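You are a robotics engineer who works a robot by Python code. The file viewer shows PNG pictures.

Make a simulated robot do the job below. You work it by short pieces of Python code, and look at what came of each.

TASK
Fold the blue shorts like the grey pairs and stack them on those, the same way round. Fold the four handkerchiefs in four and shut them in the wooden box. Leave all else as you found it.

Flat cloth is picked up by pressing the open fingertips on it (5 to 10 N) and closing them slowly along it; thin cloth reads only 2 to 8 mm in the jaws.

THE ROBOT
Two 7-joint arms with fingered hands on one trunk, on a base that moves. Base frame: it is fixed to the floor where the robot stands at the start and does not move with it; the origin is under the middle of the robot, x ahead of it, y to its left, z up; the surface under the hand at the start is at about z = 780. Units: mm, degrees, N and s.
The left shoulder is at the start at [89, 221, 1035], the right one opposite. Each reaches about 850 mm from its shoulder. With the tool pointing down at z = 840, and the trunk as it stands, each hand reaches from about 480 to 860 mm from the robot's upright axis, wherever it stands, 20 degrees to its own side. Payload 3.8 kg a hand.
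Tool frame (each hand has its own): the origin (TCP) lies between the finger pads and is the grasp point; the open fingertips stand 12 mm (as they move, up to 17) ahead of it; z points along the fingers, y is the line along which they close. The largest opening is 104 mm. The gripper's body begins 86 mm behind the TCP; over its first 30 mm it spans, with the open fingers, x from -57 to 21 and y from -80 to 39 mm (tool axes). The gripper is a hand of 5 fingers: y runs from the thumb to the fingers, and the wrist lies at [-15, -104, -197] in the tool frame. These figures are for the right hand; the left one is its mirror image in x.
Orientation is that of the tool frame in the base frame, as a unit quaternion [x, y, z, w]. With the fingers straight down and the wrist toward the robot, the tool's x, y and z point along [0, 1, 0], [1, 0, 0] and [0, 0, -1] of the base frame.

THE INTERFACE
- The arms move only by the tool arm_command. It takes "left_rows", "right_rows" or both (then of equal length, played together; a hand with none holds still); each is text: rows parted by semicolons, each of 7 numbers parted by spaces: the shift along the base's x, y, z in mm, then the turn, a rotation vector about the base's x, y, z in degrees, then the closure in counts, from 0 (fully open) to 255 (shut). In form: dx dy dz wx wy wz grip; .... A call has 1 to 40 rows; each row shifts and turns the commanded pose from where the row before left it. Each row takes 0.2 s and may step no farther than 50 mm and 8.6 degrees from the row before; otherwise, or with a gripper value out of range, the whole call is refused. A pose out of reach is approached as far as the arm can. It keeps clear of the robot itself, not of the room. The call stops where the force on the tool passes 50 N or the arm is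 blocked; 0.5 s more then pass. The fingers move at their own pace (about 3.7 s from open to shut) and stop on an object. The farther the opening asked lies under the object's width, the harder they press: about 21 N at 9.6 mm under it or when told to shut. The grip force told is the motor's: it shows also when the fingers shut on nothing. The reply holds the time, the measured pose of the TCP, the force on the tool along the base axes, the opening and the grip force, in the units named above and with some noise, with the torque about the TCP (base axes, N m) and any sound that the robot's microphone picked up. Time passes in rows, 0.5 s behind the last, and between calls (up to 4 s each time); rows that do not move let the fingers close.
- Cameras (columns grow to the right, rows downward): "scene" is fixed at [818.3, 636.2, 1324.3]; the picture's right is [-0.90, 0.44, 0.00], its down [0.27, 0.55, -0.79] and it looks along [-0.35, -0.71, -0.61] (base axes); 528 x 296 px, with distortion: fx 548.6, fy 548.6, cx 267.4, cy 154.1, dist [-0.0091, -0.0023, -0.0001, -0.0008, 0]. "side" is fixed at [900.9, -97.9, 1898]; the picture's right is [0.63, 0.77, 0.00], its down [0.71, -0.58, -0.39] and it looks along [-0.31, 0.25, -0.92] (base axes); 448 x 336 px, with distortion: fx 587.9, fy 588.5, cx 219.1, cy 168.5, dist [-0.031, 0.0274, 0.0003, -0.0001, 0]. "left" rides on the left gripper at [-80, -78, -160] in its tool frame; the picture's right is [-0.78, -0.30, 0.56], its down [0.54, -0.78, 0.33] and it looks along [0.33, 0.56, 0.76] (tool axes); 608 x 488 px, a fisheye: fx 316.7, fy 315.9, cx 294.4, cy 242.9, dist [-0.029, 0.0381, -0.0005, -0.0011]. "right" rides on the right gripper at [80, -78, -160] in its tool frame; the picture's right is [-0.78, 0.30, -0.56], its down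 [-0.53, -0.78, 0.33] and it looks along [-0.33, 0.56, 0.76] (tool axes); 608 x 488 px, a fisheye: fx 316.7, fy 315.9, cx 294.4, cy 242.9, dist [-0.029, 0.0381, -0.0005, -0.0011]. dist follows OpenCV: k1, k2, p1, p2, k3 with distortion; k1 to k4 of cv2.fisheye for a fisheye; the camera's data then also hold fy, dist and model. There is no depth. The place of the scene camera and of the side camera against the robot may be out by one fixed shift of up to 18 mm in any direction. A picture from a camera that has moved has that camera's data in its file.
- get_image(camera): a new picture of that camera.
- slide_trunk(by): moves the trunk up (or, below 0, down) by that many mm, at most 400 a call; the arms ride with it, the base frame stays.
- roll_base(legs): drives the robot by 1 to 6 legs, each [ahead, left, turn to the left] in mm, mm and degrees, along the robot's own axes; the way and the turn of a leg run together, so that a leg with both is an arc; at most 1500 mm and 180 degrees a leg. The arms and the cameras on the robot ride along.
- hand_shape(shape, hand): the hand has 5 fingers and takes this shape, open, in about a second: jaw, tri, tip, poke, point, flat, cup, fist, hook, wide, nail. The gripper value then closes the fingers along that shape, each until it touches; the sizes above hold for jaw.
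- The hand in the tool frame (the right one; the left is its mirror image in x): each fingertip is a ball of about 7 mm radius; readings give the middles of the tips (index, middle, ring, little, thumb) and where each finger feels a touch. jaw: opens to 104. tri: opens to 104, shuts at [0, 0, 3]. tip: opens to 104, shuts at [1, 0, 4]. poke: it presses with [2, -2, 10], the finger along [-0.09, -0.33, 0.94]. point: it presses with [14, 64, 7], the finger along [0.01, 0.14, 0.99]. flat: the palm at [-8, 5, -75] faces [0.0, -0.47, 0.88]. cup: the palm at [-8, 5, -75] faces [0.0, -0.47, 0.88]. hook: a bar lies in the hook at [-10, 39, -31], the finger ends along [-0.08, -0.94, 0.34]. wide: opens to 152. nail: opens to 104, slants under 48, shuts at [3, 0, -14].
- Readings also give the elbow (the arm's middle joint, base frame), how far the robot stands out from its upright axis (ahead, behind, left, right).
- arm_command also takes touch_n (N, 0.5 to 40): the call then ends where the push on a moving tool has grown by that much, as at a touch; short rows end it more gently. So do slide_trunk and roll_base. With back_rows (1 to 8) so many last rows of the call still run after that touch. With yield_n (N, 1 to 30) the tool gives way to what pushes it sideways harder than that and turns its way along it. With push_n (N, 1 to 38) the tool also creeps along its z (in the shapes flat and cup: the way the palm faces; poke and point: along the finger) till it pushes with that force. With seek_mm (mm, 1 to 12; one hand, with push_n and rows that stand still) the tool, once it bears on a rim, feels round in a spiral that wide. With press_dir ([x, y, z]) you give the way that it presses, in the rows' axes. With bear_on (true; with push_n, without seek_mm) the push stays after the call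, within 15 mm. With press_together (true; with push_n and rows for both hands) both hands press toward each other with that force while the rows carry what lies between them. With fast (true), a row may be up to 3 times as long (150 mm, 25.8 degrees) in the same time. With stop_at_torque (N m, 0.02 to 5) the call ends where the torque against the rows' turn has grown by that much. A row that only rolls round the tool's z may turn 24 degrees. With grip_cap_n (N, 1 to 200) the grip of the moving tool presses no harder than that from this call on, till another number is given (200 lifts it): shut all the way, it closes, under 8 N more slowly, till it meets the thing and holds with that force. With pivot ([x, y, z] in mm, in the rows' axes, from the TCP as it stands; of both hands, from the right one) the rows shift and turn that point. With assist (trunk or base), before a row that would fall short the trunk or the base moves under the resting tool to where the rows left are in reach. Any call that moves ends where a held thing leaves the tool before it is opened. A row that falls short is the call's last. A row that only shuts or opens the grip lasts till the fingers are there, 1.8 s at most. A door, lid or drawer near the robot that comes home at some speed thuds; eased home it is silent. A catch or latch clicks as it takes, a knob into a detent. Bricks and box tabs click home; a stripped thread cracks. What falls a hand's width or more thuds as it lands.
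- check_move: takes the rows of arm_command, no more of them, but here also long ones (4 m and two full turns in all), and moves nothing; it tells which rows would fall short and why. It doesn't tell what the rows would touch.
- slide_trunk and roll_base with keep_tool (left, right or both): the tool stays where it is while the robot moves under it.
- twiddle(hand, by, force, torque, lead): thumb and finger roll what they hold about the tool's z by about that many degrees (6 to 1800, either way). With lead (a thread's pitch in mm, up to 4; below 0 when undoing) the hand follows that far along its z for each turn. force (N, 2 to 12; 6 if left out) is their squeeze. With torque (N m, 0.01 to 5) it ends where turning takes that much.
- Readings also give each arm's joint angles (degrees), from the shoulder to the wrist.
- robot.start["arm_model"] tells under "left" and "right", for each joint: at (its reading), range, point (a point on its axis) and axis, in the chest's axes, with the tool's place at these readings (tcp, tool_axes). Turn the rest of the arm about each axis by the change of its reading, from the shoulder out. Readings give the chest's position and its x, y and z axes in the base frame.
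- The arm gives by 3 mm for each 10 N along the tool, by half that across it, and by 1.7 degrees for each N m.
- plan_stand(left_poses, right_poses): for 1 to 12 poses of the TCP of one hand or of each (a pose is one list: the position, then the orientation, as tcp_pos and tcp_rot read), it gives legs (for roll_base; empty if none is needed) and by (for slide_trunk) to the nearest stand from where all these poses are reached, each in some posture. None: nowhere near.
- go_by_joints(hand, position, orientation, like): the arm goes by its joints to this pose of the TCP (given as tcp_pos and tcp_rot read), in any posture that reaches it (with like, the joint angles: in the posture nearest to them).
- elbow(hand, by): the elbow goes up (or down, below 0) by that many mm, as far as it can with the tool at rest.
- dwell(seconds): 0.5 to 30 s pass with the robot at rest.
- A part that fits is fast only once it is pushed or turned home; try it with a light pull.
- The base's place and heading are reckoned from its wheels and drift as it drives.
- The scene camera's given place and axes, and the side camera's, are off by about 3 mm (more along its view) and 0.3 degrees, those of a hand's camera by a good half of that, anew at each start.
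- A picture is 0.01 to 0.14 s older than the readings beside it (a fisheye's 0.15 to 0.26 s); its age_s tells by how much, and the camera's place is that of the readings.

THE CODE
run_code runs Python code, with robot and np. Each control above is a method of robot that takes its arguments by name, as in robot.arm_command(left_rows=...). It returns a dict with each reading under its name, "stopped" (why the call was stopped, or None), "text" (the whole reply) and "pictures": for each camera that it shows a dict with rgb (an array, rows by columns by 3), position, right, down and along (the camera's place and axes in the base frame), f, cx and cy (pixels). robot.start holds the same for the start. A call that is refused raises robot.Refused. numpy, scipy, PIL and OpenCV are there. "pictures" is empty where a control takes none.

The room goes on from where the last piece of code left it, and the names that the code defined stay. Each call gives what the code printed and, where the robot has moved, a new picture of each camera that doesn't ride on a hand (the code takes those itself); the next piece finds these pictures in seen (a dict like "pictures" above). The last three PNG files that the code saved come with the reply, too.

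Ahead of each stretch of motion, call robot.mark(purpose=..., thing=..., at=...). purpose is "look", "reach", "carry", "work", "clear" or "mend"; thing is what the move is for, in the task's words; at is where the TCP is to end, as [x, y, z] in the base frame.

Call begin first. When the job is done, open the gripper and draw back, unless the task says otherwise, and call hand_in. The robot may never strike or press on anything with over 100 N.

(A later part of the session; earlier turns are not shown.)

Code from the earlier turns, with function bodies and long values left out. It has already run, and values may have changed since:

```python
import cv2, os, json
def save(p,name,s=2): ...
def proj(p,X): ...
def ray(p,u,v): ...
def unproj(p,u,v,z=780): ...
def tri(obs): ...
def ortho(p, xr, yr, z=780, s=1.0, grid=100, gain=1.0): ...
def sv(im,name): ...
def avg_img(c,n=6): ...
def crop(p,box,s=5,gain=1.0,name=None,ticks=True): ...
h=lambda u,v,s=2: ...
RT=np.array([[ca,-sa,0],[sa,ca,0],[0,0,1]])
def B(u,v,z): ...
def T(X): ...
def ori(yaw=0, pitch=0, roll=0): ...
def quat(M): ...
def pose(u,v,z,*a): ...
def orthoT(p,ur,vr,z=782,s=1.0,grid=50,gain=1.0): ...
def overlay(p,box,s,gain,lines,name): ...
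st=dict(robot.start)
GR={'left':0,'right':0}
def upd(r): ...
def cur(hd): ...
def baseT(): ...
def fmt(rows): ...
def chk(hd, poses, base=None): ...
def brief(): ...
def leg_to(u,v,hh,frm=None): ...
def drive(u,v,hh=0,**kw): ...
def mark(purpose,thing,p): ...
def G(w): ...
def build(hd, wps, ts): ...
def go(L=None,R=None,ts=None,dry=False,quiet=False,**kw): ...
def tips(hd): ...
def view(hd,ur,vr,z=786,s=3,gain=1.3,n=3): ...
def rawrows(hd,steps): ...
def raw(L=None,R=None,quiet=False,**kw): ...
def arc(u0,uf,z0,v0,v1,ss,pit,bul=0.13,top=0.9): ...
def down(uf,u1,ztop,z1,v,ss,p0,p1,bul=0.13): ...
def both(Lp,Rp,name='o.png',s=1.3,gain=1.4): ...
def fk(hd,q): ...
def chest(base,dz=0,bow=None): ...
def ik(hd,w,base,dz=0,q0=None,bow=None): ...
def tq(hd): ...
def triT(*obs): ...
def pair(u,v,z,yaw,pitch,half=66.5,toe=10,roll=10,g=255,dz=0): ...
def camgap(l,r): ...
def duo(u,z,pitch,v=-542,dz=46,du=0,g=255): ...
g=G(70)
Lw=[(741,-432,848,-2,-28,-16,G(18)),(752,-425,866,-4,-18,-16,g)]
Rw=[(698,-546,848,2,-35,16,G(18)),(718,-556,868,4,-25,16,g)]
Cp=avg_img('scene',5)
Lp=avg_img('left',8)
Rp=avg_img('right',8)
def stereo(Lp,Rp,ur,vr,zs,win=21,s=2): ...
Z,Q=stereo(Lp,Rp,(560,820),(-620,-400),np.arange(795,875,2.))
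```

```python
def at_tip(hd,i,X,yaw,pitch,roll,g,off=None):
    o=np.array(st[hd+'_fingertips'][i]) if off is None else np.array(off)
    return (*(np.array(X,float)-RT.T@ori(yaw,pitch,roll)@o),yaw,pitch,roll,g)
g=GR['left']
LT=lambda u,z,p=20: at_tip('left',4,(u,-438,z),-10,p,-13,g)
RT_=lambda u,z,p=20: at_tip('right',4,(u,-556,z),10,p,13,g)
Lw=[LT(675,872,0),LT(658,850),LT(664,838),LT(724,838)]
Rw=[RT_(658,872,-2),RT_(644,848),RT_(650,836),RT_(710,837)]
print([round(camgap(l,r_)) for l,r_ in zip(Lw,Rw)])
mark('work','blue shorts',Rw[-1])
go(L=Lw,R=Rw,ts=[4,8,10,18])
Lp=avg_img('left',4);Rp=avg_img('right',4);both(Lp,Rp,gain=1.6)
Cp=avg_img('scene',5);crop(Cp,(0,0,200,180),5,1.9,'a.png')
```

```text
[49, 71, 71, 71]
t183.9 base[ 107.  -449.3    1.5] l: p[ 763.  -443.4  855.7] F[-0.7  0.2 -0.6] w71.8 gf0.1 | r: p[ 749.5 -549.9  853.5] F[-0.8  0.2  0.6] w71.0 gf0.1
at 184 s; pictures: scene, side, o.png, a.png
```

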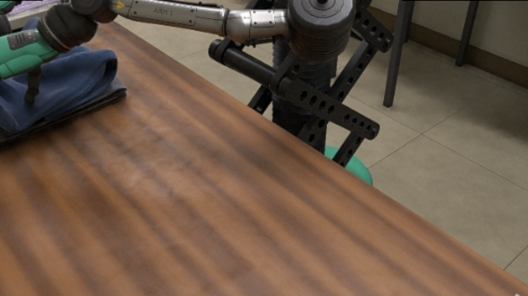

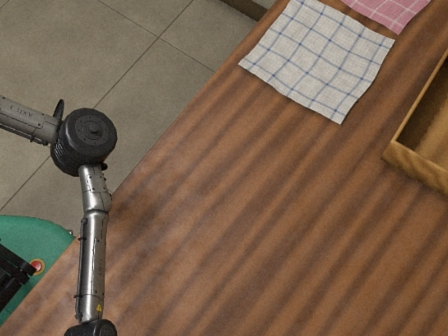

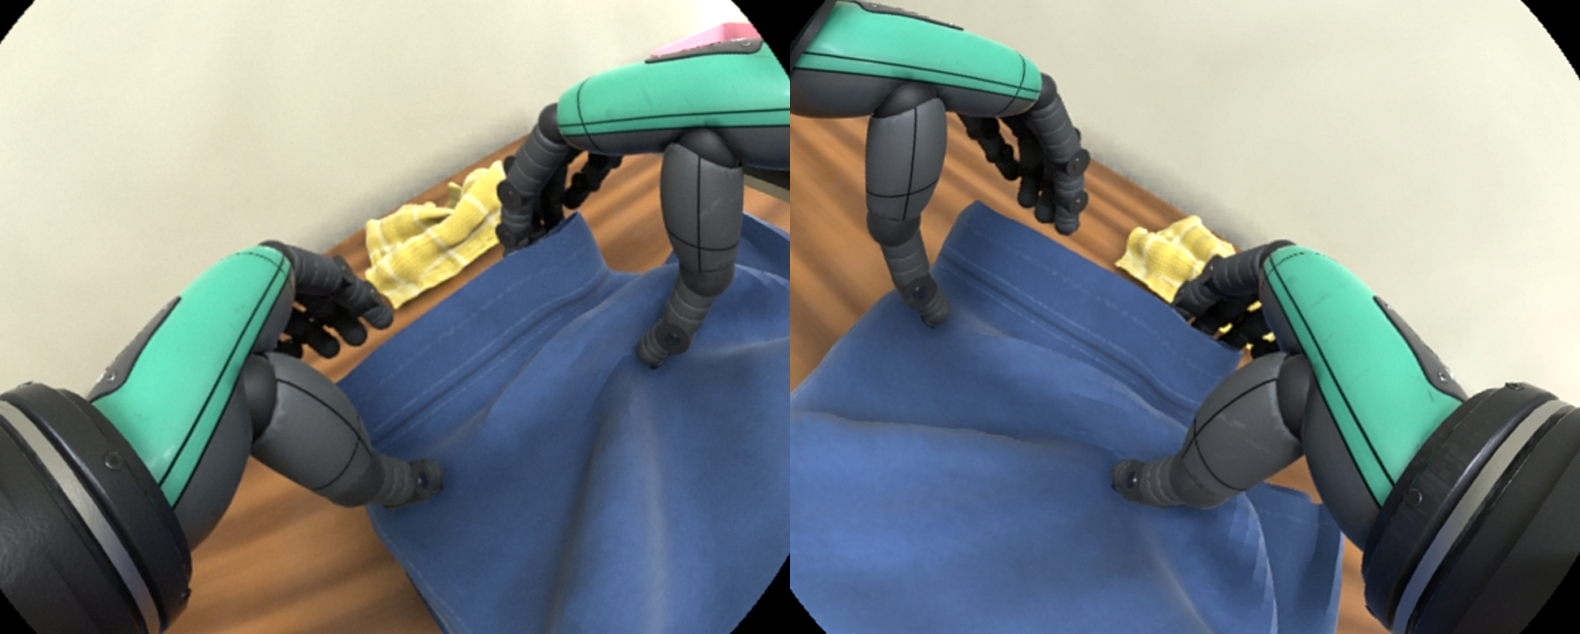

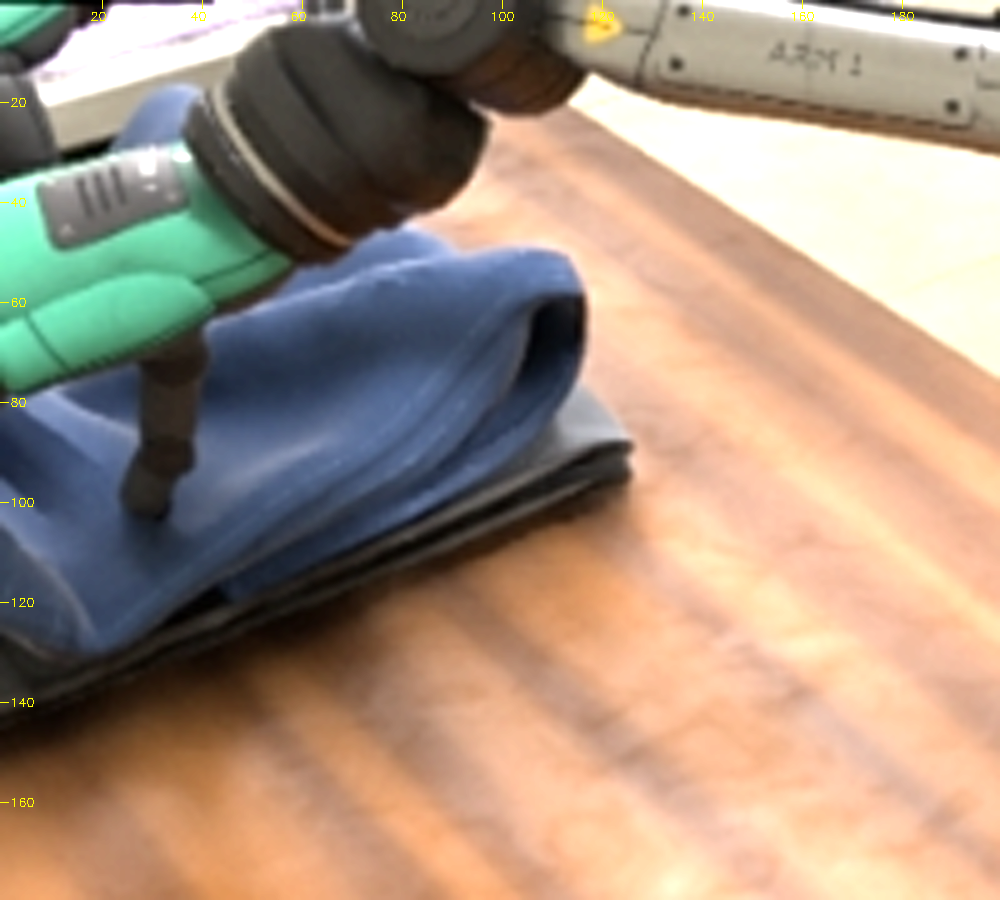

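```python
print('waist right corner',triT((Lp,444.6,164),(Rp,345,269)))
print('left corner?',triT((Lp,255,298),(Rp,144,154)))
print(tips('left'),tips('right'))
sv(np.hstack([crop(Lp,(240,130,570,400),2.5,2.0),crop(Rp,(70,130,400,400),2.5,2.0)]),'a.png')
```

```text
waist right corner (array([ 768.7, -568.2,  882.2]), array([2.5, 2.5]))
left corner? (array([ 753.8, -426. ,  885.5]), array([0.9, 0.9]))
[[ 801.7 -457.4  867.3]
 [ 806.4 -441.4  864.8]
 [ 809.6 -423.7  864.4]
 [ 809.6 -407.5  873.4]
 [ 723.6 -437.5  838.6]] [[ 788.1 -535.9  865.2]
 [ 792.4 -551.8  861.8]
 [ 796.1 -569.5  862.9]
 [ 796.4 -585.7  872. ]
 [ 710.2 -556.1  836. ]]
at 184 s; pictures: a.png
```

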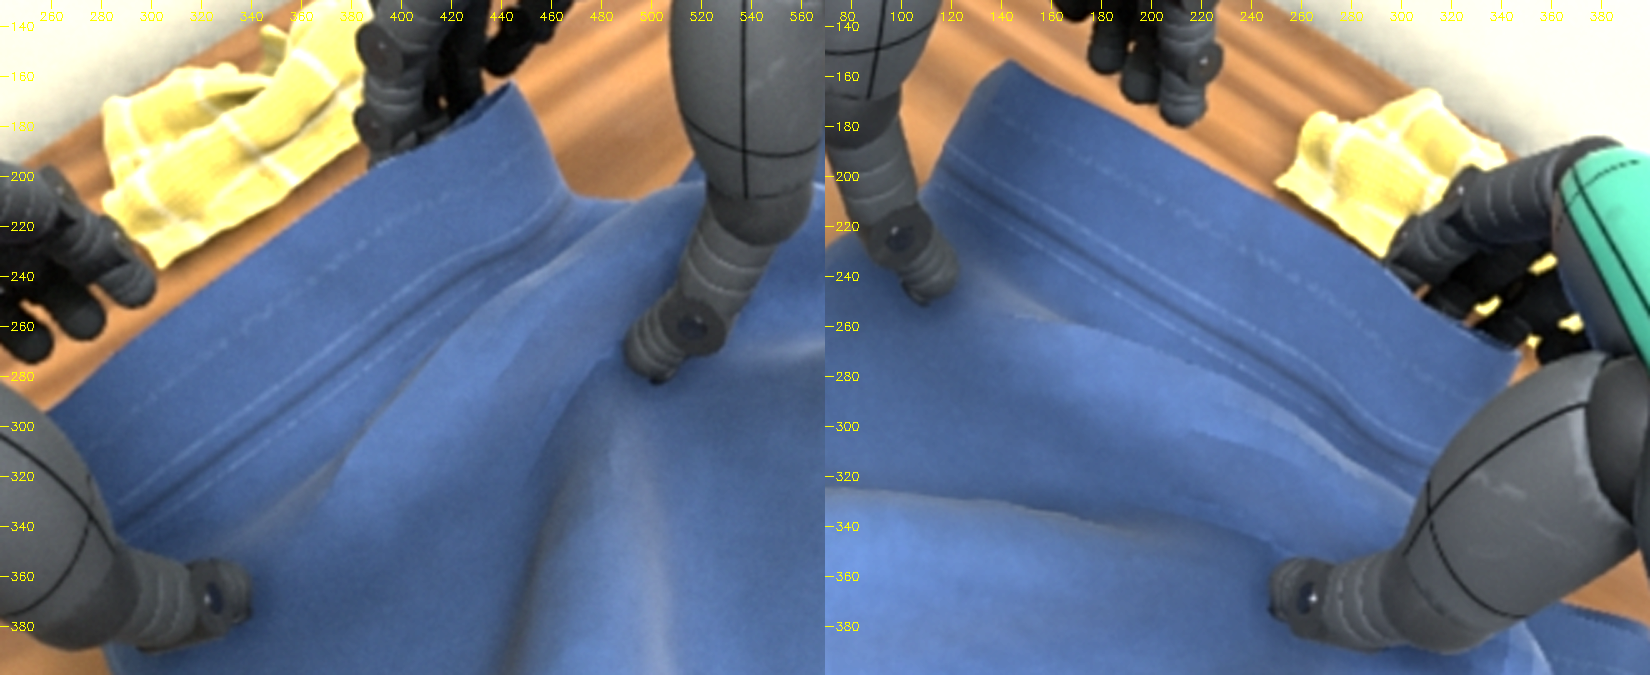

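```python
Lw=[LT(728,852,21),LT(765,852,23),LT(800,842,25),LT(812,836,25)]
Rw=[RT_(716,851,21),RT_(765,852,23),RT_(800,842,25),RT_(812,836,25)]
Lw=[(w[0],w[1]-2,*w[2:]) for w in Lw]
print([round(camgap(l,r_)) for l,r_ in zip(Lw,Rw)])
mark('work','blue shorts',Rw[-1])
go(L=Lw,R=Rw,ts=[2,6,10,12])
Lp=avg_img('left',4);Rp=avg_img('right',4);both(Lp,Rp,gain=1.6)
Cp=avg_img('scene',5);crop(Cp,(0,0,200,180),5,1.9,'a.png')
```

```text
[69, 70, 72, 72]
t186.9 base[ 107.1 -449.3    1.5] l: p[ 850.2 -445.7  856.4] F[-0.7  0.7 -0.8] w71.8 gf0.1 | r: p[ 849.8 -550.   856.8] F[0.  0.  0.4] w70.7 gf0.0
at 187 s; pictures: scene, side, o.png, a.png
```

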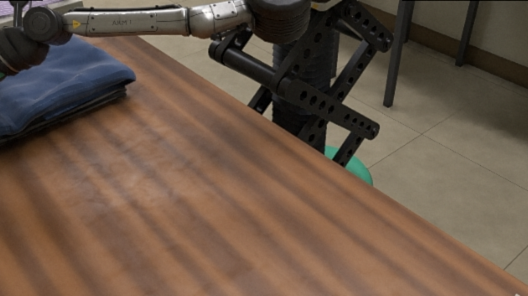

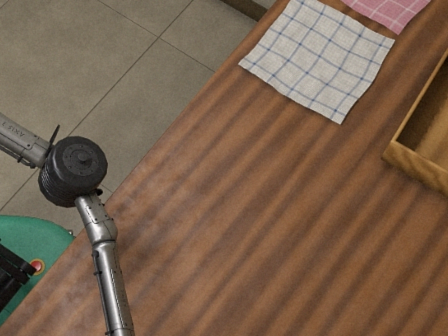

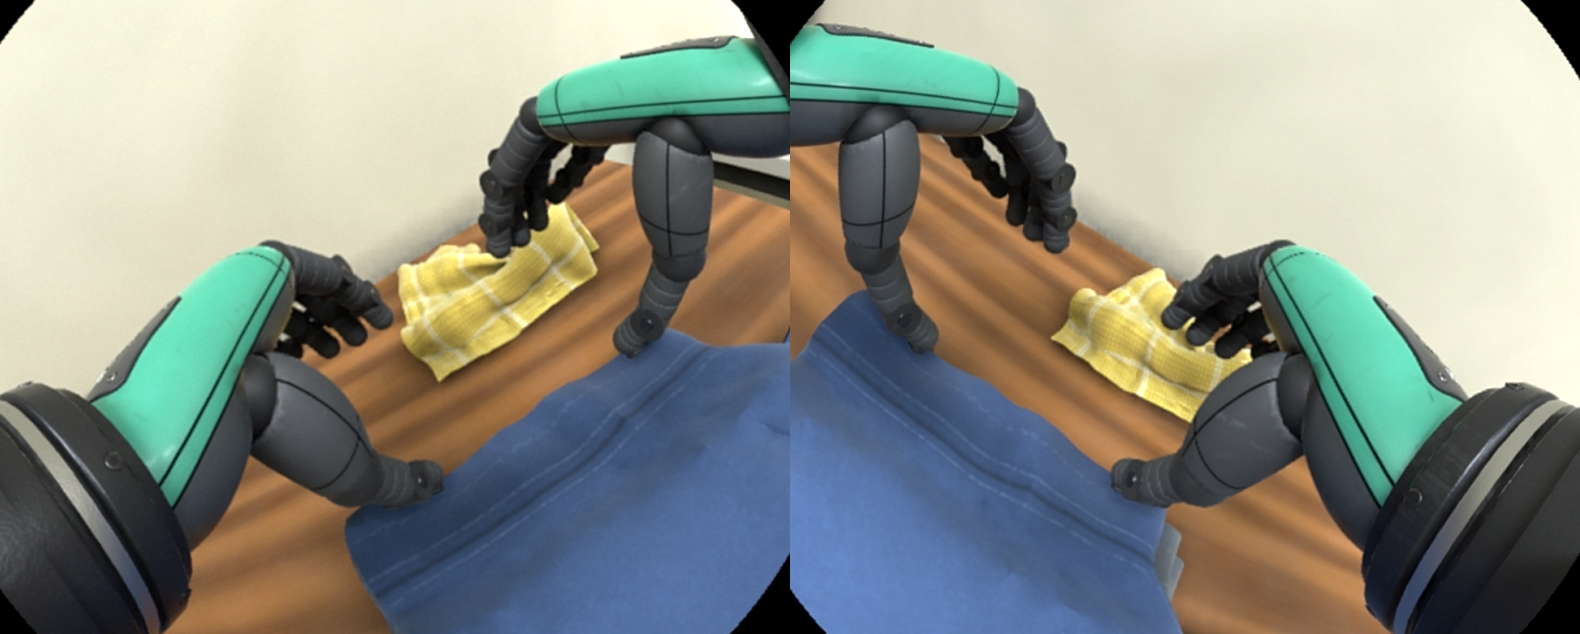

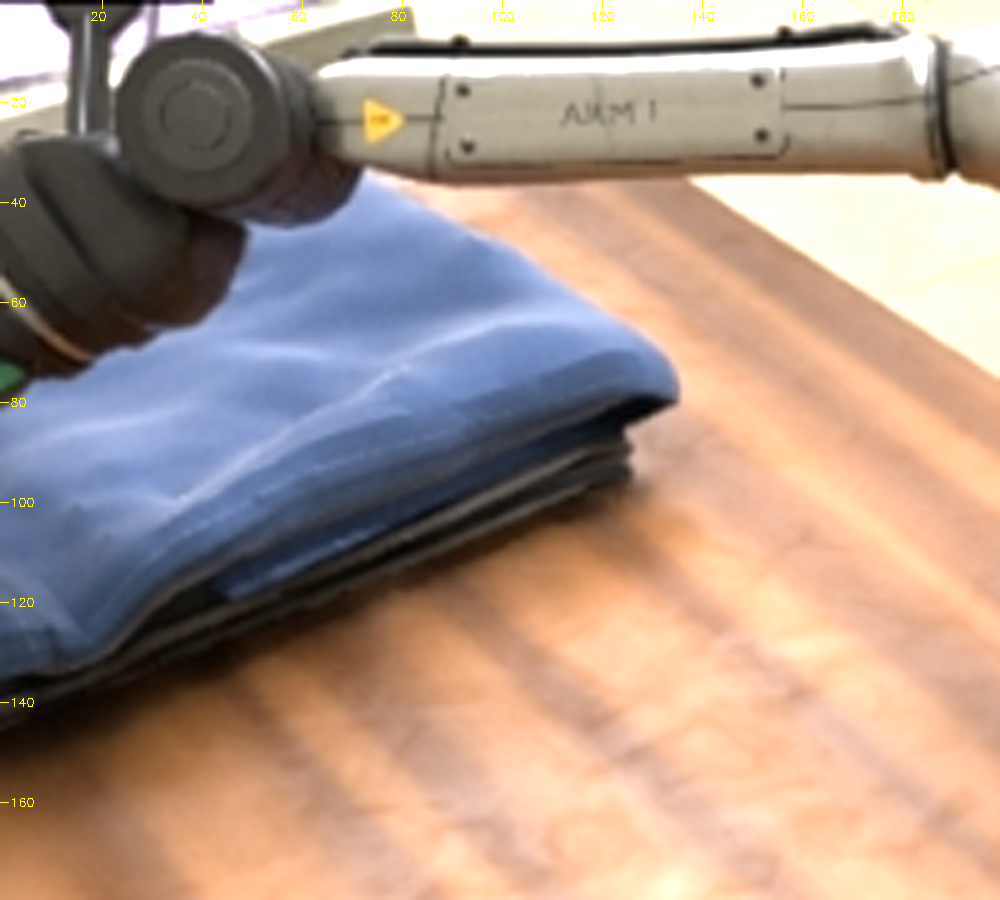

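```python
g=G(70)
Lw=[(848,-440,885,-10,20,-13,g),(790,-330,1010,-15,-12,-5,g)]
Rw=[(848,-555,885,10,20,13,g),(800,-640,1010,10,-12,5,g)]
mark('clear','blue shorts',Rw[-1])
go(L=Lw,R=Rw,ts=[3,11])
Lp=avg_img('left',5);Rp=avg_img('right',5);both(Lp,Rp,gain=1.3)
Cp=avg_img('scene',5);crop(Cp,(0,0,200,180),5,1.9,'a.png')
sv(np.hstack([orthoT(Lp,(480,1130),(-800,-330),z=820,s=1.6,gain=1.4),orthoT(Rp,(480,1130),(-800,-330),z=820,s=1.6,gain=1.4)]),'b.png')
```

```text
t189.7 base[ 107.  -449.3    1.5] l: p[ 789.3 -330.1 1009.4] F[ 0.2 -0.4 -0.5] w71.8 gf0.0 | r: p[ 799.9 -639.4 1009.8] F[0.1 0.2 0.4] w71.0 gf0.1
at 190 s; pictures: scene, side, o.png, a.png, b.png
```

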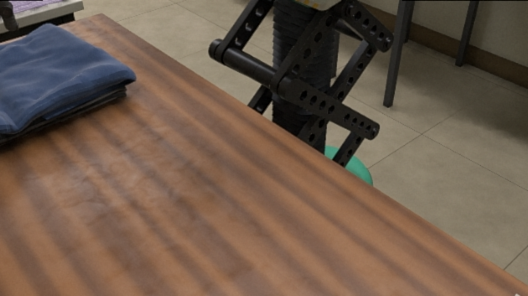

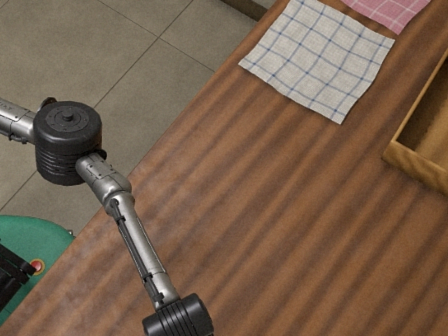

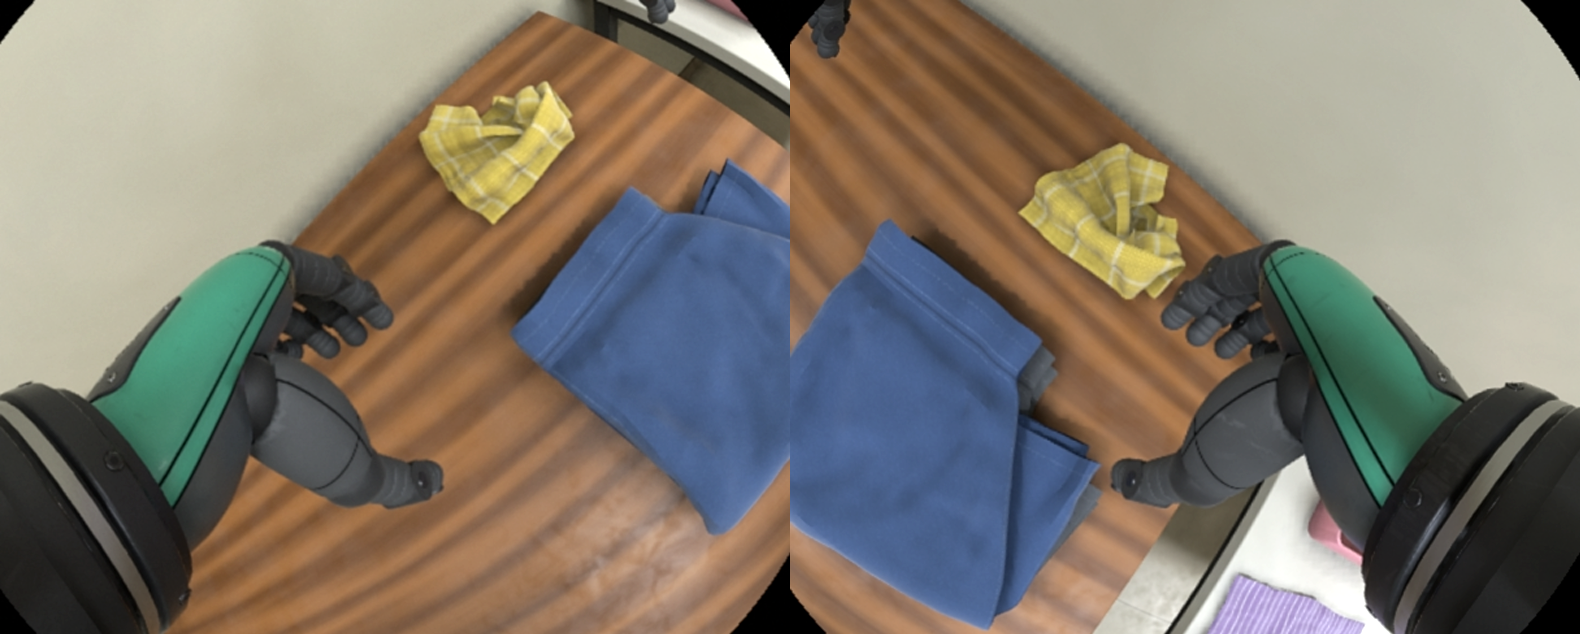

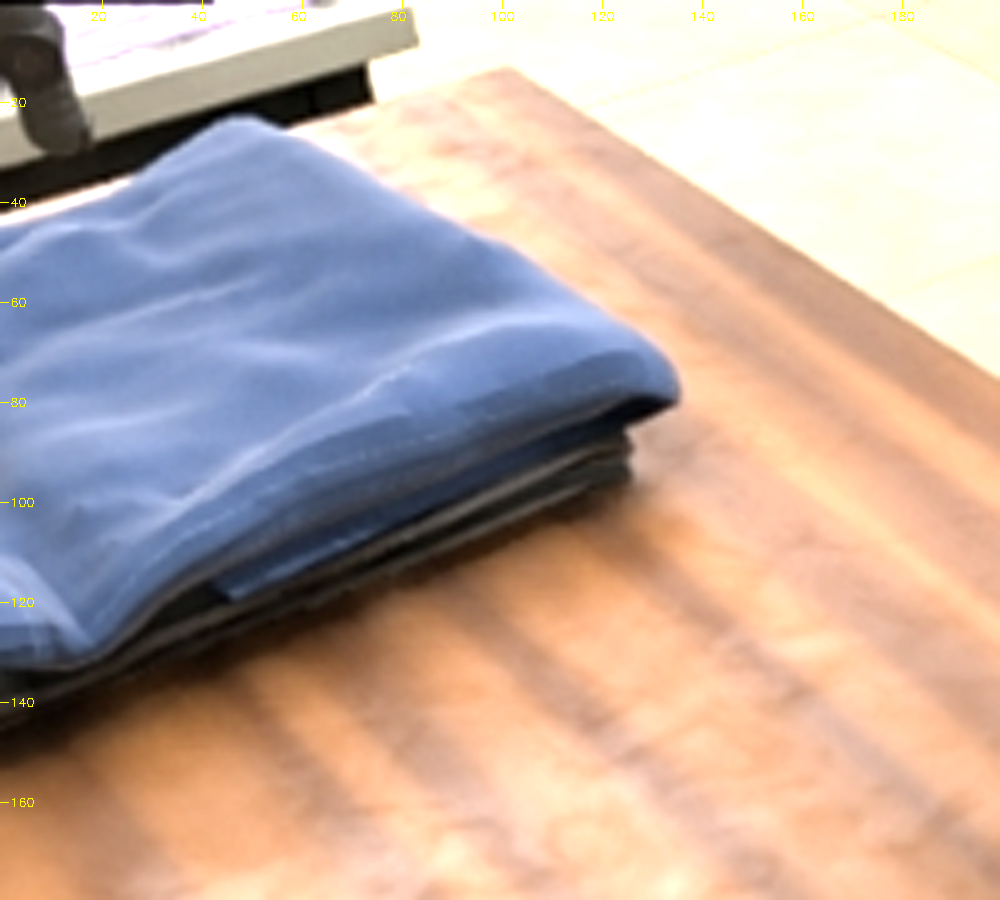

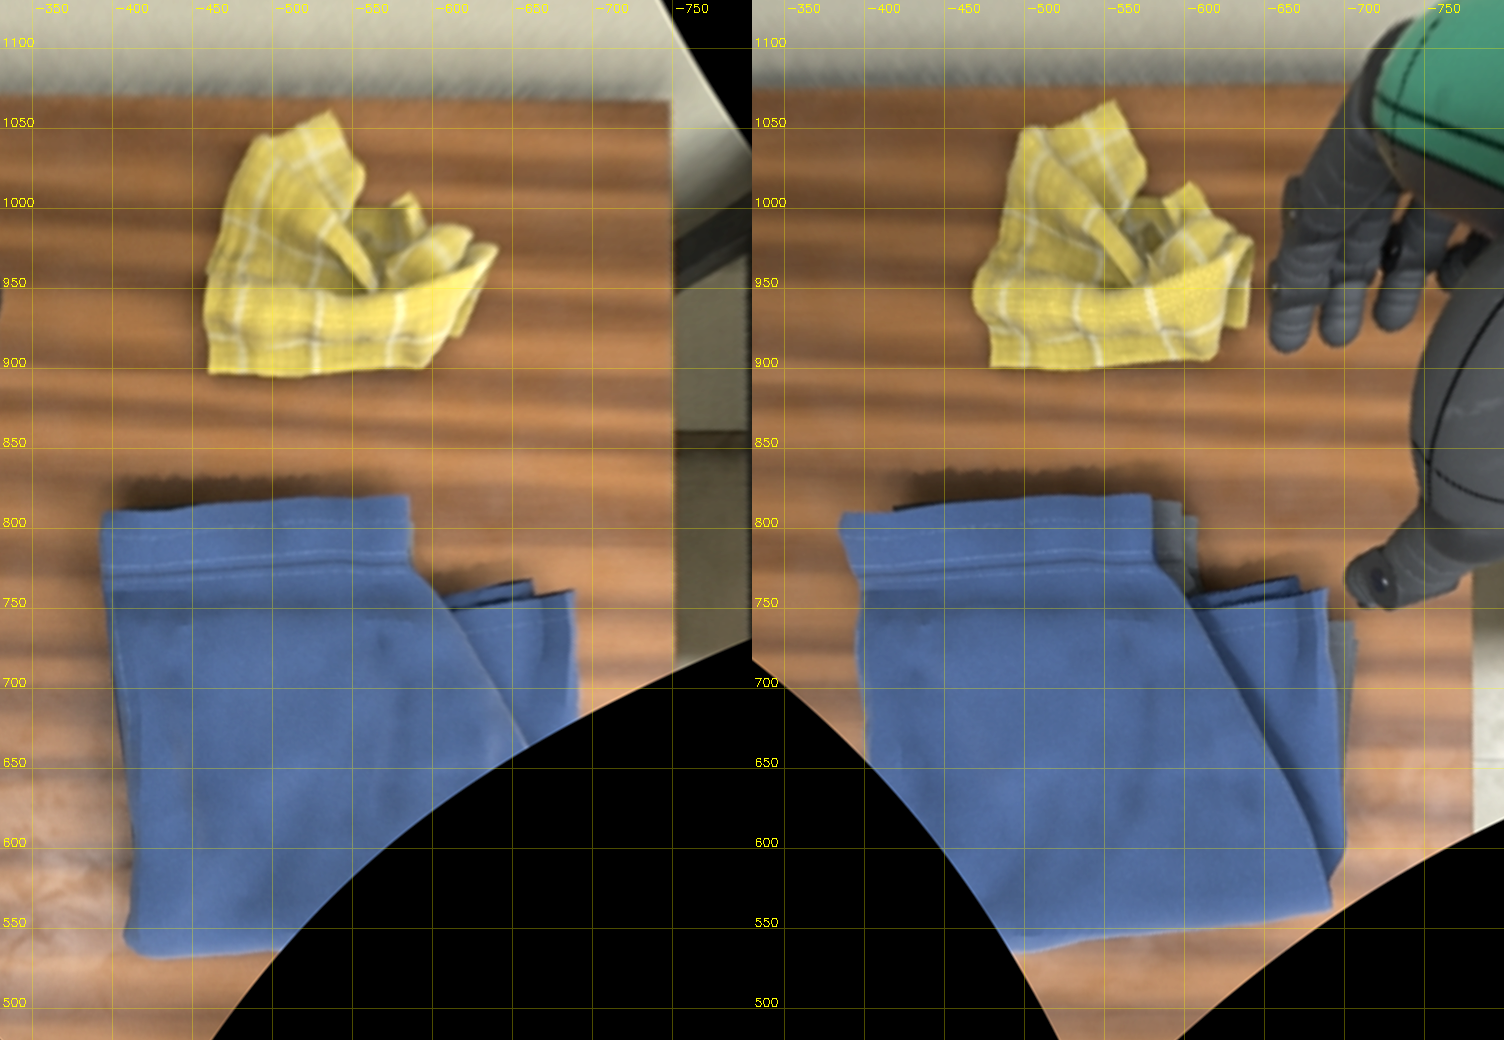

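```python
Lp=avg_img('left',10);Rp=avg_img('right',10)
sv(np.hstack([crop(Lp,(312,52,452,182),6,1.3),crop(Rp,(170,104,310,234),6,1.3)]),'a.png')
print('A',triT((Lp,380,171.5),(Rp,176,163)))
sv(orthoT(Rp,(500,1000),(-1300,-750),z=800,s=1.2,gain=1.0),'b.png')
```

```text
A (array([ 915.3, -469.4,  782.9]), array([1.7, 1.7]))
at 190 s; pictures: a.png, b.png
```

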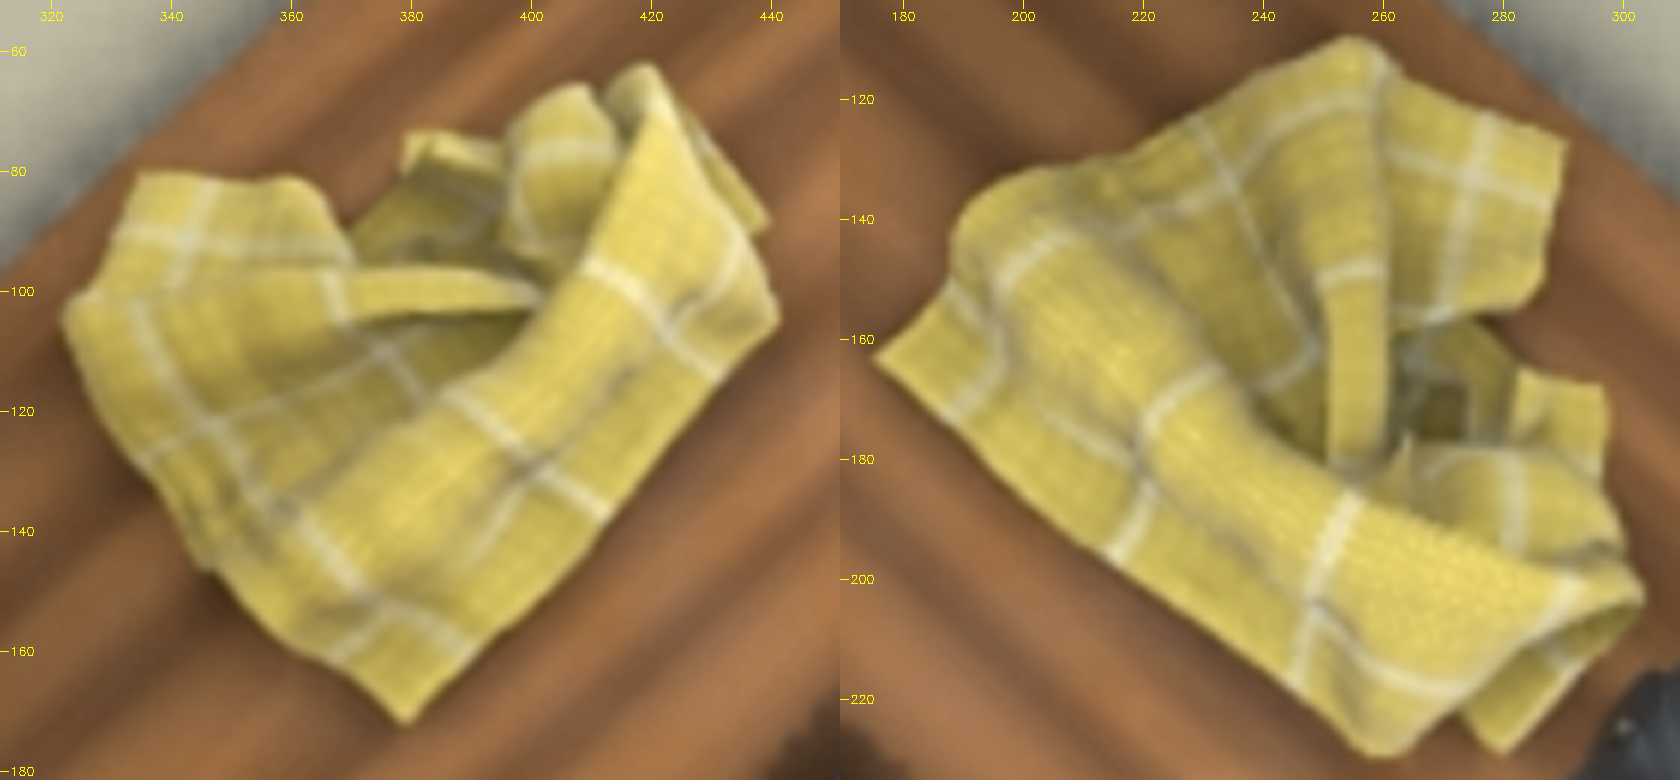

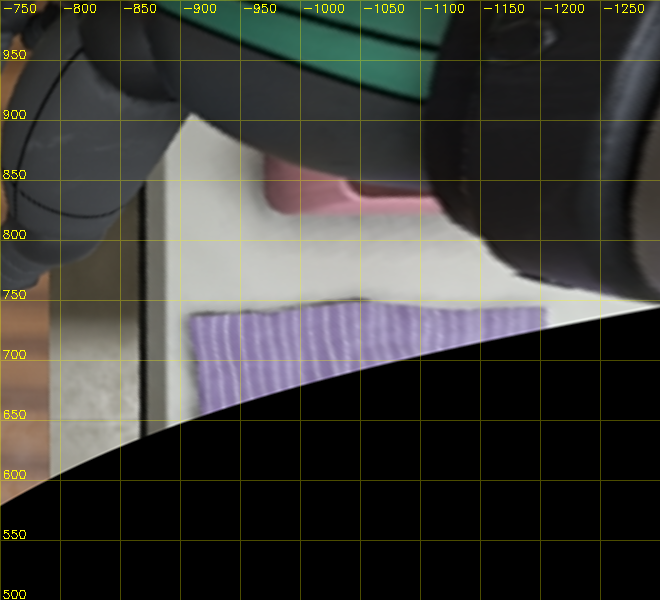

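```python
print('B',triT((Lp,440,89),(Rp,280,229)),'D',triT((Lp,335,80.5),(Rp,290,127)),'C',triT((Lp,379.5,74),(Rp,297,168)))
mark('reach','yellow handkerchief',(928,-484,830))
r=drive(195,-235,0)
g=G(29)
go(L=(720,-150,1000,-15,5,-5,G(70)),R=(926,-484,835,0,0,0,g),ts=9)
Rp,b=view('right',(850,1010),(-580,-420),z=783,s=4,gain=1.2,n=4)
sv(b,'a.png');Lp=avg_img('left',2);both(Lp,Rp,gain=1.2);print(st['right_fingertips'])
```

```text
B (array([ 944.6, -644.8,  775.4]), array([2.6, 2.6])) D (array([1099.3, -552.5,  779.8]), array([1.8, 1.8])) C (array([1041.6, -606.5,  782.1]), array([2.7, 2.7]))
t191.5 base[ 191.8 -246.2    0.1] l: p[ 878.2 -145.  1010.8] F[-0.2 -0.4  0.5] w71.8 gf0.0 | r: p[ 880.1 -454.5 1010.3] F[-0.1 -0.2  0.4] w71.0 gf0.1  
t194.5 base[ 189.5 -246.2    0.3] l: p[ 721.1 -148.4  999.5] F[-0.7  0.2  0.2] w71.8 gf0.0 | r: p[ 926.6 -482.4  835. ] F[0.1 0.2 0.4] w28.4 gf0.0  
[[6.6, 20.1, 4.0], [-11.8, 21.7, 4.3], [-27.9, 21.6, -0.2], [-42.0, 23.7, -12.0], [0.1, -22.3, 2.9]]
at 195 s; pictures: scene, side, a.png, o.png
```

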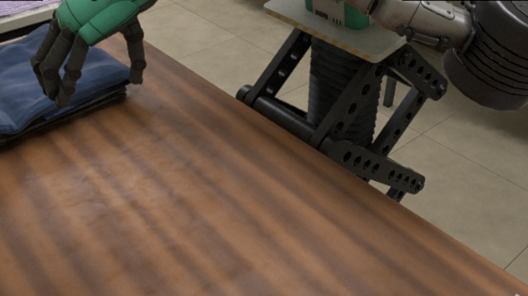

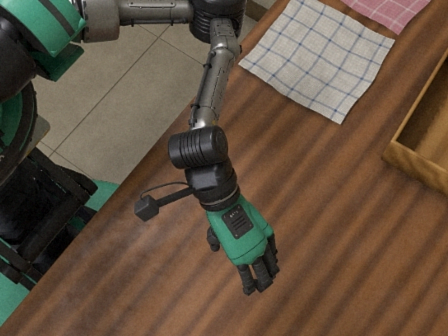

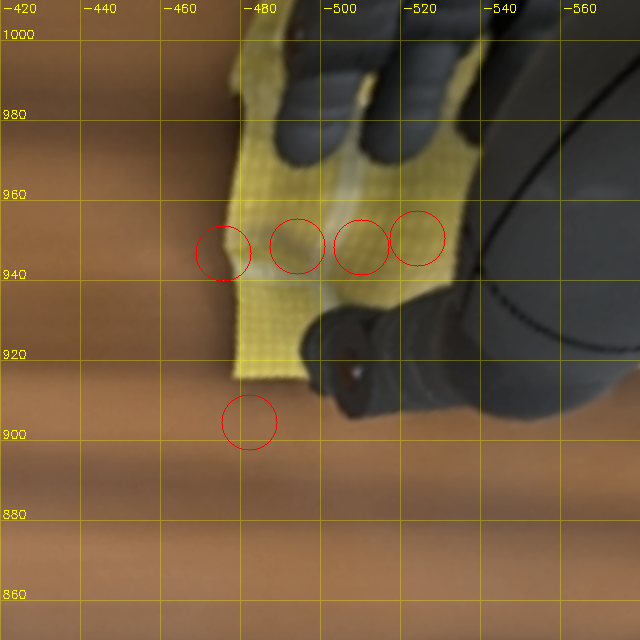

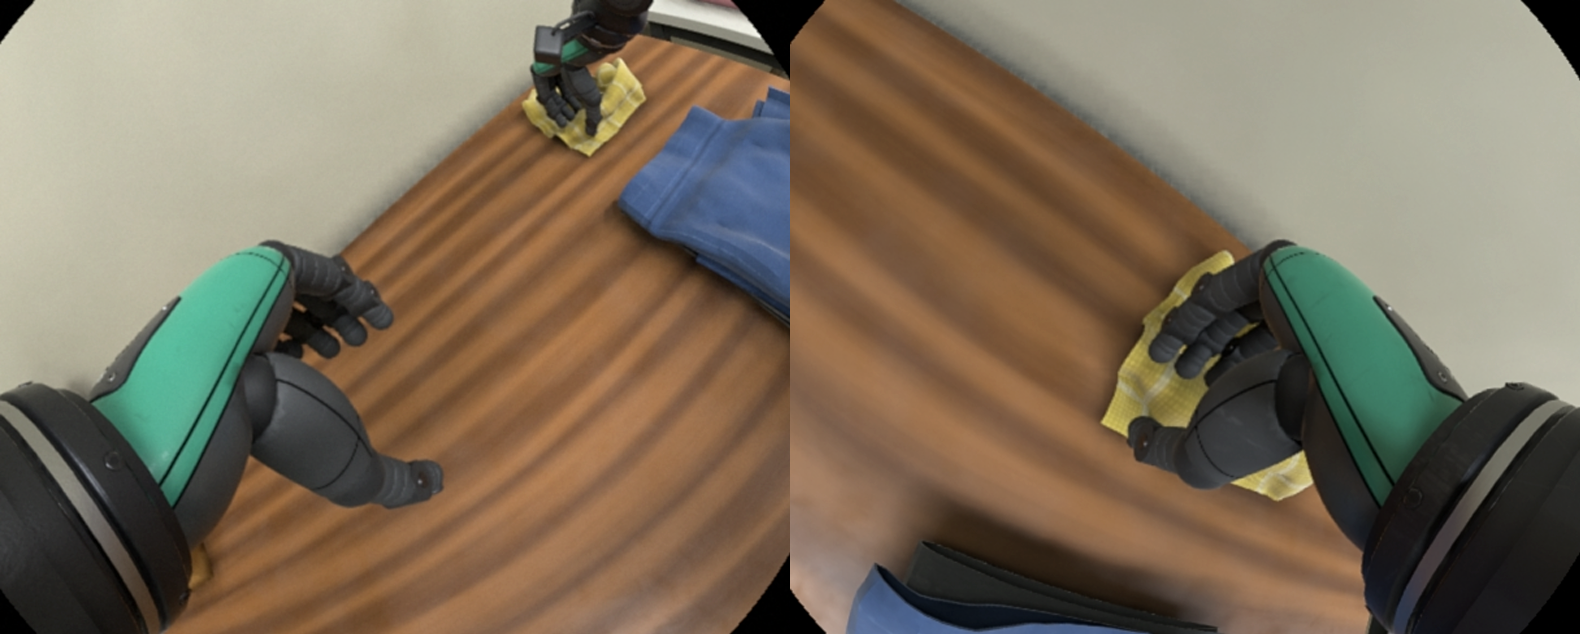

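```python
def press_close(hands,g0,n=8,push=6,shift=(0,0,0),settle=4,extra=2):
    a={}
    sh={h_:(shift[h_] if isinstance(shift,dict) else shift) for h_ in hands}
    a={h_[0].upper():[(0,0,0,g0)]*settle for h_ in hands}
    raw(**a,push_n=push,press_dir=[0,0,-1]); print([tq(h_) for h_ in hands])
    gs=np.linspace(g0,255,n+1)[1:]
    a={h_[0].upper():[(*(np.array(sh[h_])/n),x) for x in gs]+[(0,0,0,255)]*extra for h_ in hands}
    return raw(**a,push_n=push,press_dir=[0,0,-1])
mark('reach','yellow handkerchief',(930,-494,794))
go(R=(930,-494,798,0,3.5,0,g),ts=4)
mark('work','yellow handkerchief',(930,-494,794))
r=press_close(['right'],g,n=7)
Rp=avg_img('right',3);crop(Rp,(190,190,410,400),4,1.4,'a.png')
```

```text
t195.8 base[ 189.5 -246.2    0.3] l: p[ 721.3 -148.3  999.2] F[-0.4 -0.1  0.2] w71.8 gf0.0 | r: p[ 930.6 -493.9  798.1] F[0.2 0.  0.4] w28.4 gf0.2  
t197.1 base[ 189.5 -246.2    0.3] l: p[ 720.7 -148.2  999.3] F[-0.6  0.2  0.3] w71.8 gf0.1 | r: p[ 930.2 -493.   796.9] F[ 0.  -0.3  5.3] w29.7 gf0.1  
['bears at tool y=-38 x=-2']
t200.3 base[ 189.6 -246.2    0.3] l: p[ 720.6 -148.1  999.5] F[-0.3  0.2  0.2] w71.8 gf0.0 | r: p[ 930.2 -493.4  795.3] F[0.8 0.1 7. ] w3.8 gf21.0
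at 200 s; pictures: scene, side, a.png
```

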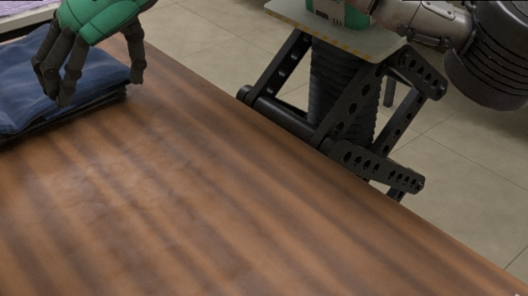

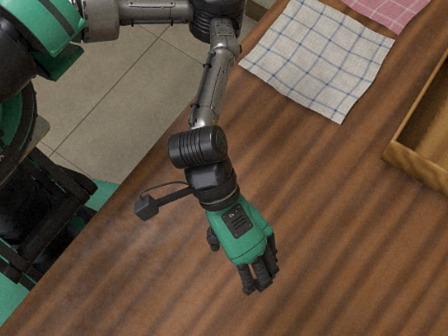

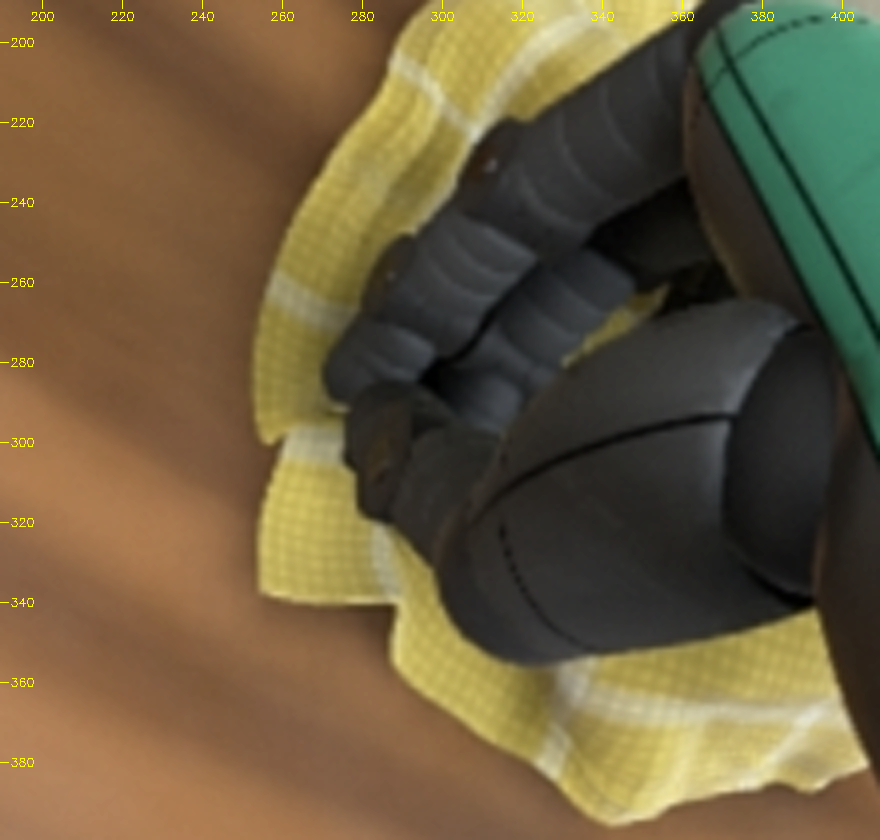

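```python
print(r['text'])
mark('carry','yellow handkerchief',(930,-494,820))
raw(R=[(0,0,6,255),(0,0,10,255),(0,0,10,255)])
Rp=avg_img('right',3);crop(Rp,(190,190,410,400),4,1.4,'a.png')
```

```text
t: 200.3
left_tcp_pos: [734.7, 38.3, 999.5]
left_tcp_rot: [0.71, 0.702, -0.001, 0.063]
left_wrist_force: [-0.3, 0.1, 0.2]
left_mean force: [-0.27, -0.03, 0.22]
left_wrist_torque: [-0.02, 0.0, 0.0]
left_width: 71.8
left_gripper_force: 0.0
left_shape: jaw
left_fingertips: [[-6.0, 42.1, 4.5], [10.8, 42.9, 3.6], [28.4, 42.8, -0.1], [41.8, 43.2, -13.0], [-0.5, -43.2, 2.6]]
left_joint angles: [82.2, 49.6, -61.0, 117.5, 58.9, -77.2, 49.5]
left_elbow: [392.1, 291.1, 1079.9]
right_tcp_pos: [1024.5, -243.0, 795.3]
right_tcp_rot: [0.611, 0.791, 0.028, 0.02]
right_wrist_force: [0.8, 0.3, 7.0]
right_mean force: [0.39, 0.0, 5.45]
right_wrist_torque: [-0.01, 0.03, 0.0]
right_width: 3.8
right_gripper_force: 21.0
right_shape: jaw
right_fingertips: [[6.1, 10.1, 3.9], [-11.1, 4.3, 1.3], [-28.0, 4.4, 0.2], [-44.2, 7.8, -11.9], [0.6, 2.3, -1.0]]
right_joint angles: [73.9, 30.0, -65.4, 52.4, 49.5, -47.0, 25.9]
right_elbow: [628.0, -444.1, 1024.0]
right joints allow a turn about the tool's z of: [60.0, -30.0]
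trunk travel left (down, up): [-207.0, 249.0]
robot x, y, heading: [245.5, -190.5, 14.9]
stands out: [780.0, 390.0, 500.0, 420.0]
chest position: [264.3, -183.7, 1133.9]
chest axes: [[0.9545, 0.2505, -0.1618], [-0.2539, 0.9672, -0.0002], [0.1565, 0.0413, 0.9868]]
t201.9 base[ 189.5 -246.2    0.3] l: p[ 721.4 -148.3  999.2] F[-0.2  0.1  0. ] w71.8 gf0.1 | r: p[ 930.6 -493.7  817.5] F[ 0.1 -0.   0.3] w0.5 gf21.0
at 202 s; pictures: scene, side, a.png
```

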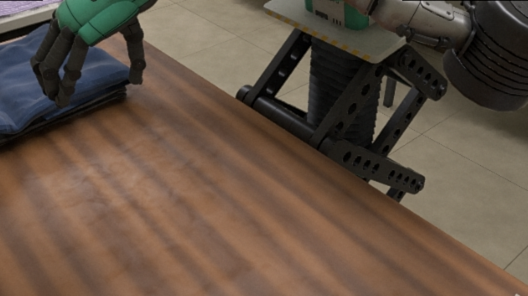

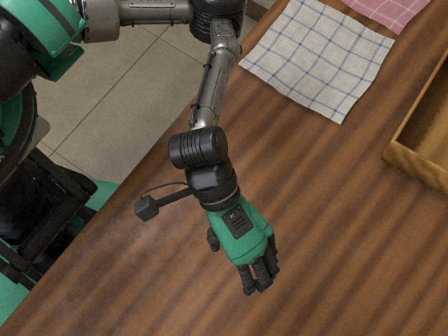

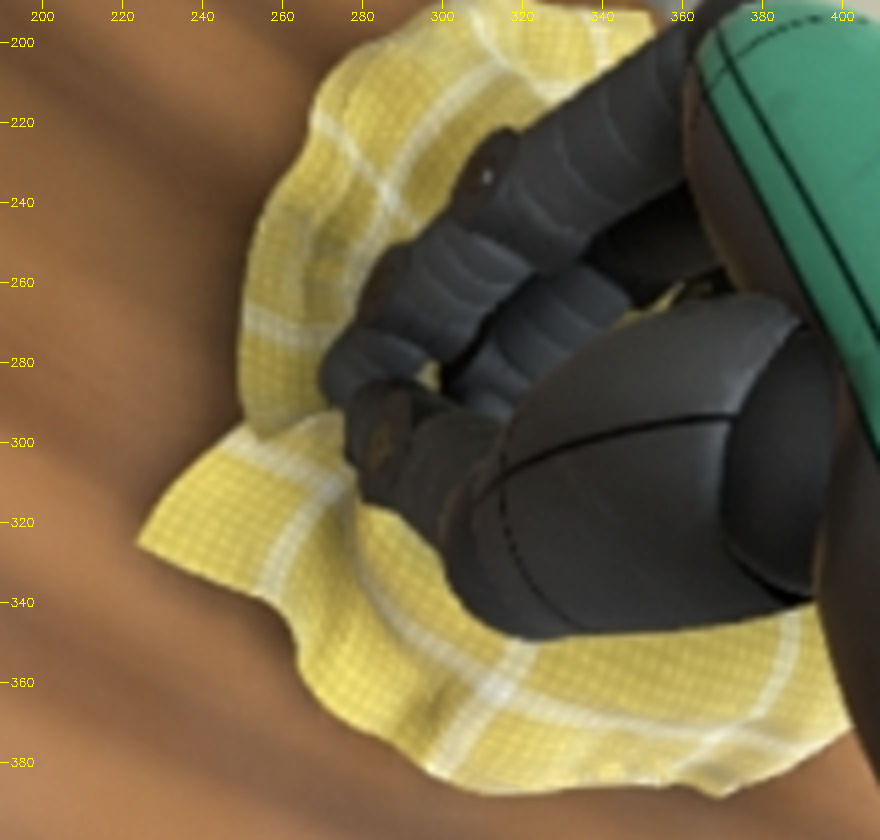

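```python
Lp=avg_img('left',8);Rp=avg_img('right',6)
sv(np.hstack([crop(Lp,(390,40,520,150),7,1.4),crop(Rp,(200,200,393,393),4,1.3)[:770]]),'a.png')
sv(np.hstack([orthoT(Lp,(850,1050),(-640,-440),z=784,s=3.5,grid=20,gain=1.3),orthoT(Rp,(850,1050),(-640,-440),z=784,s=3.5,grid=20,gain=1.3)]),'b.png')
```

```text
at 202 s; pictures: a.png, b.png
```

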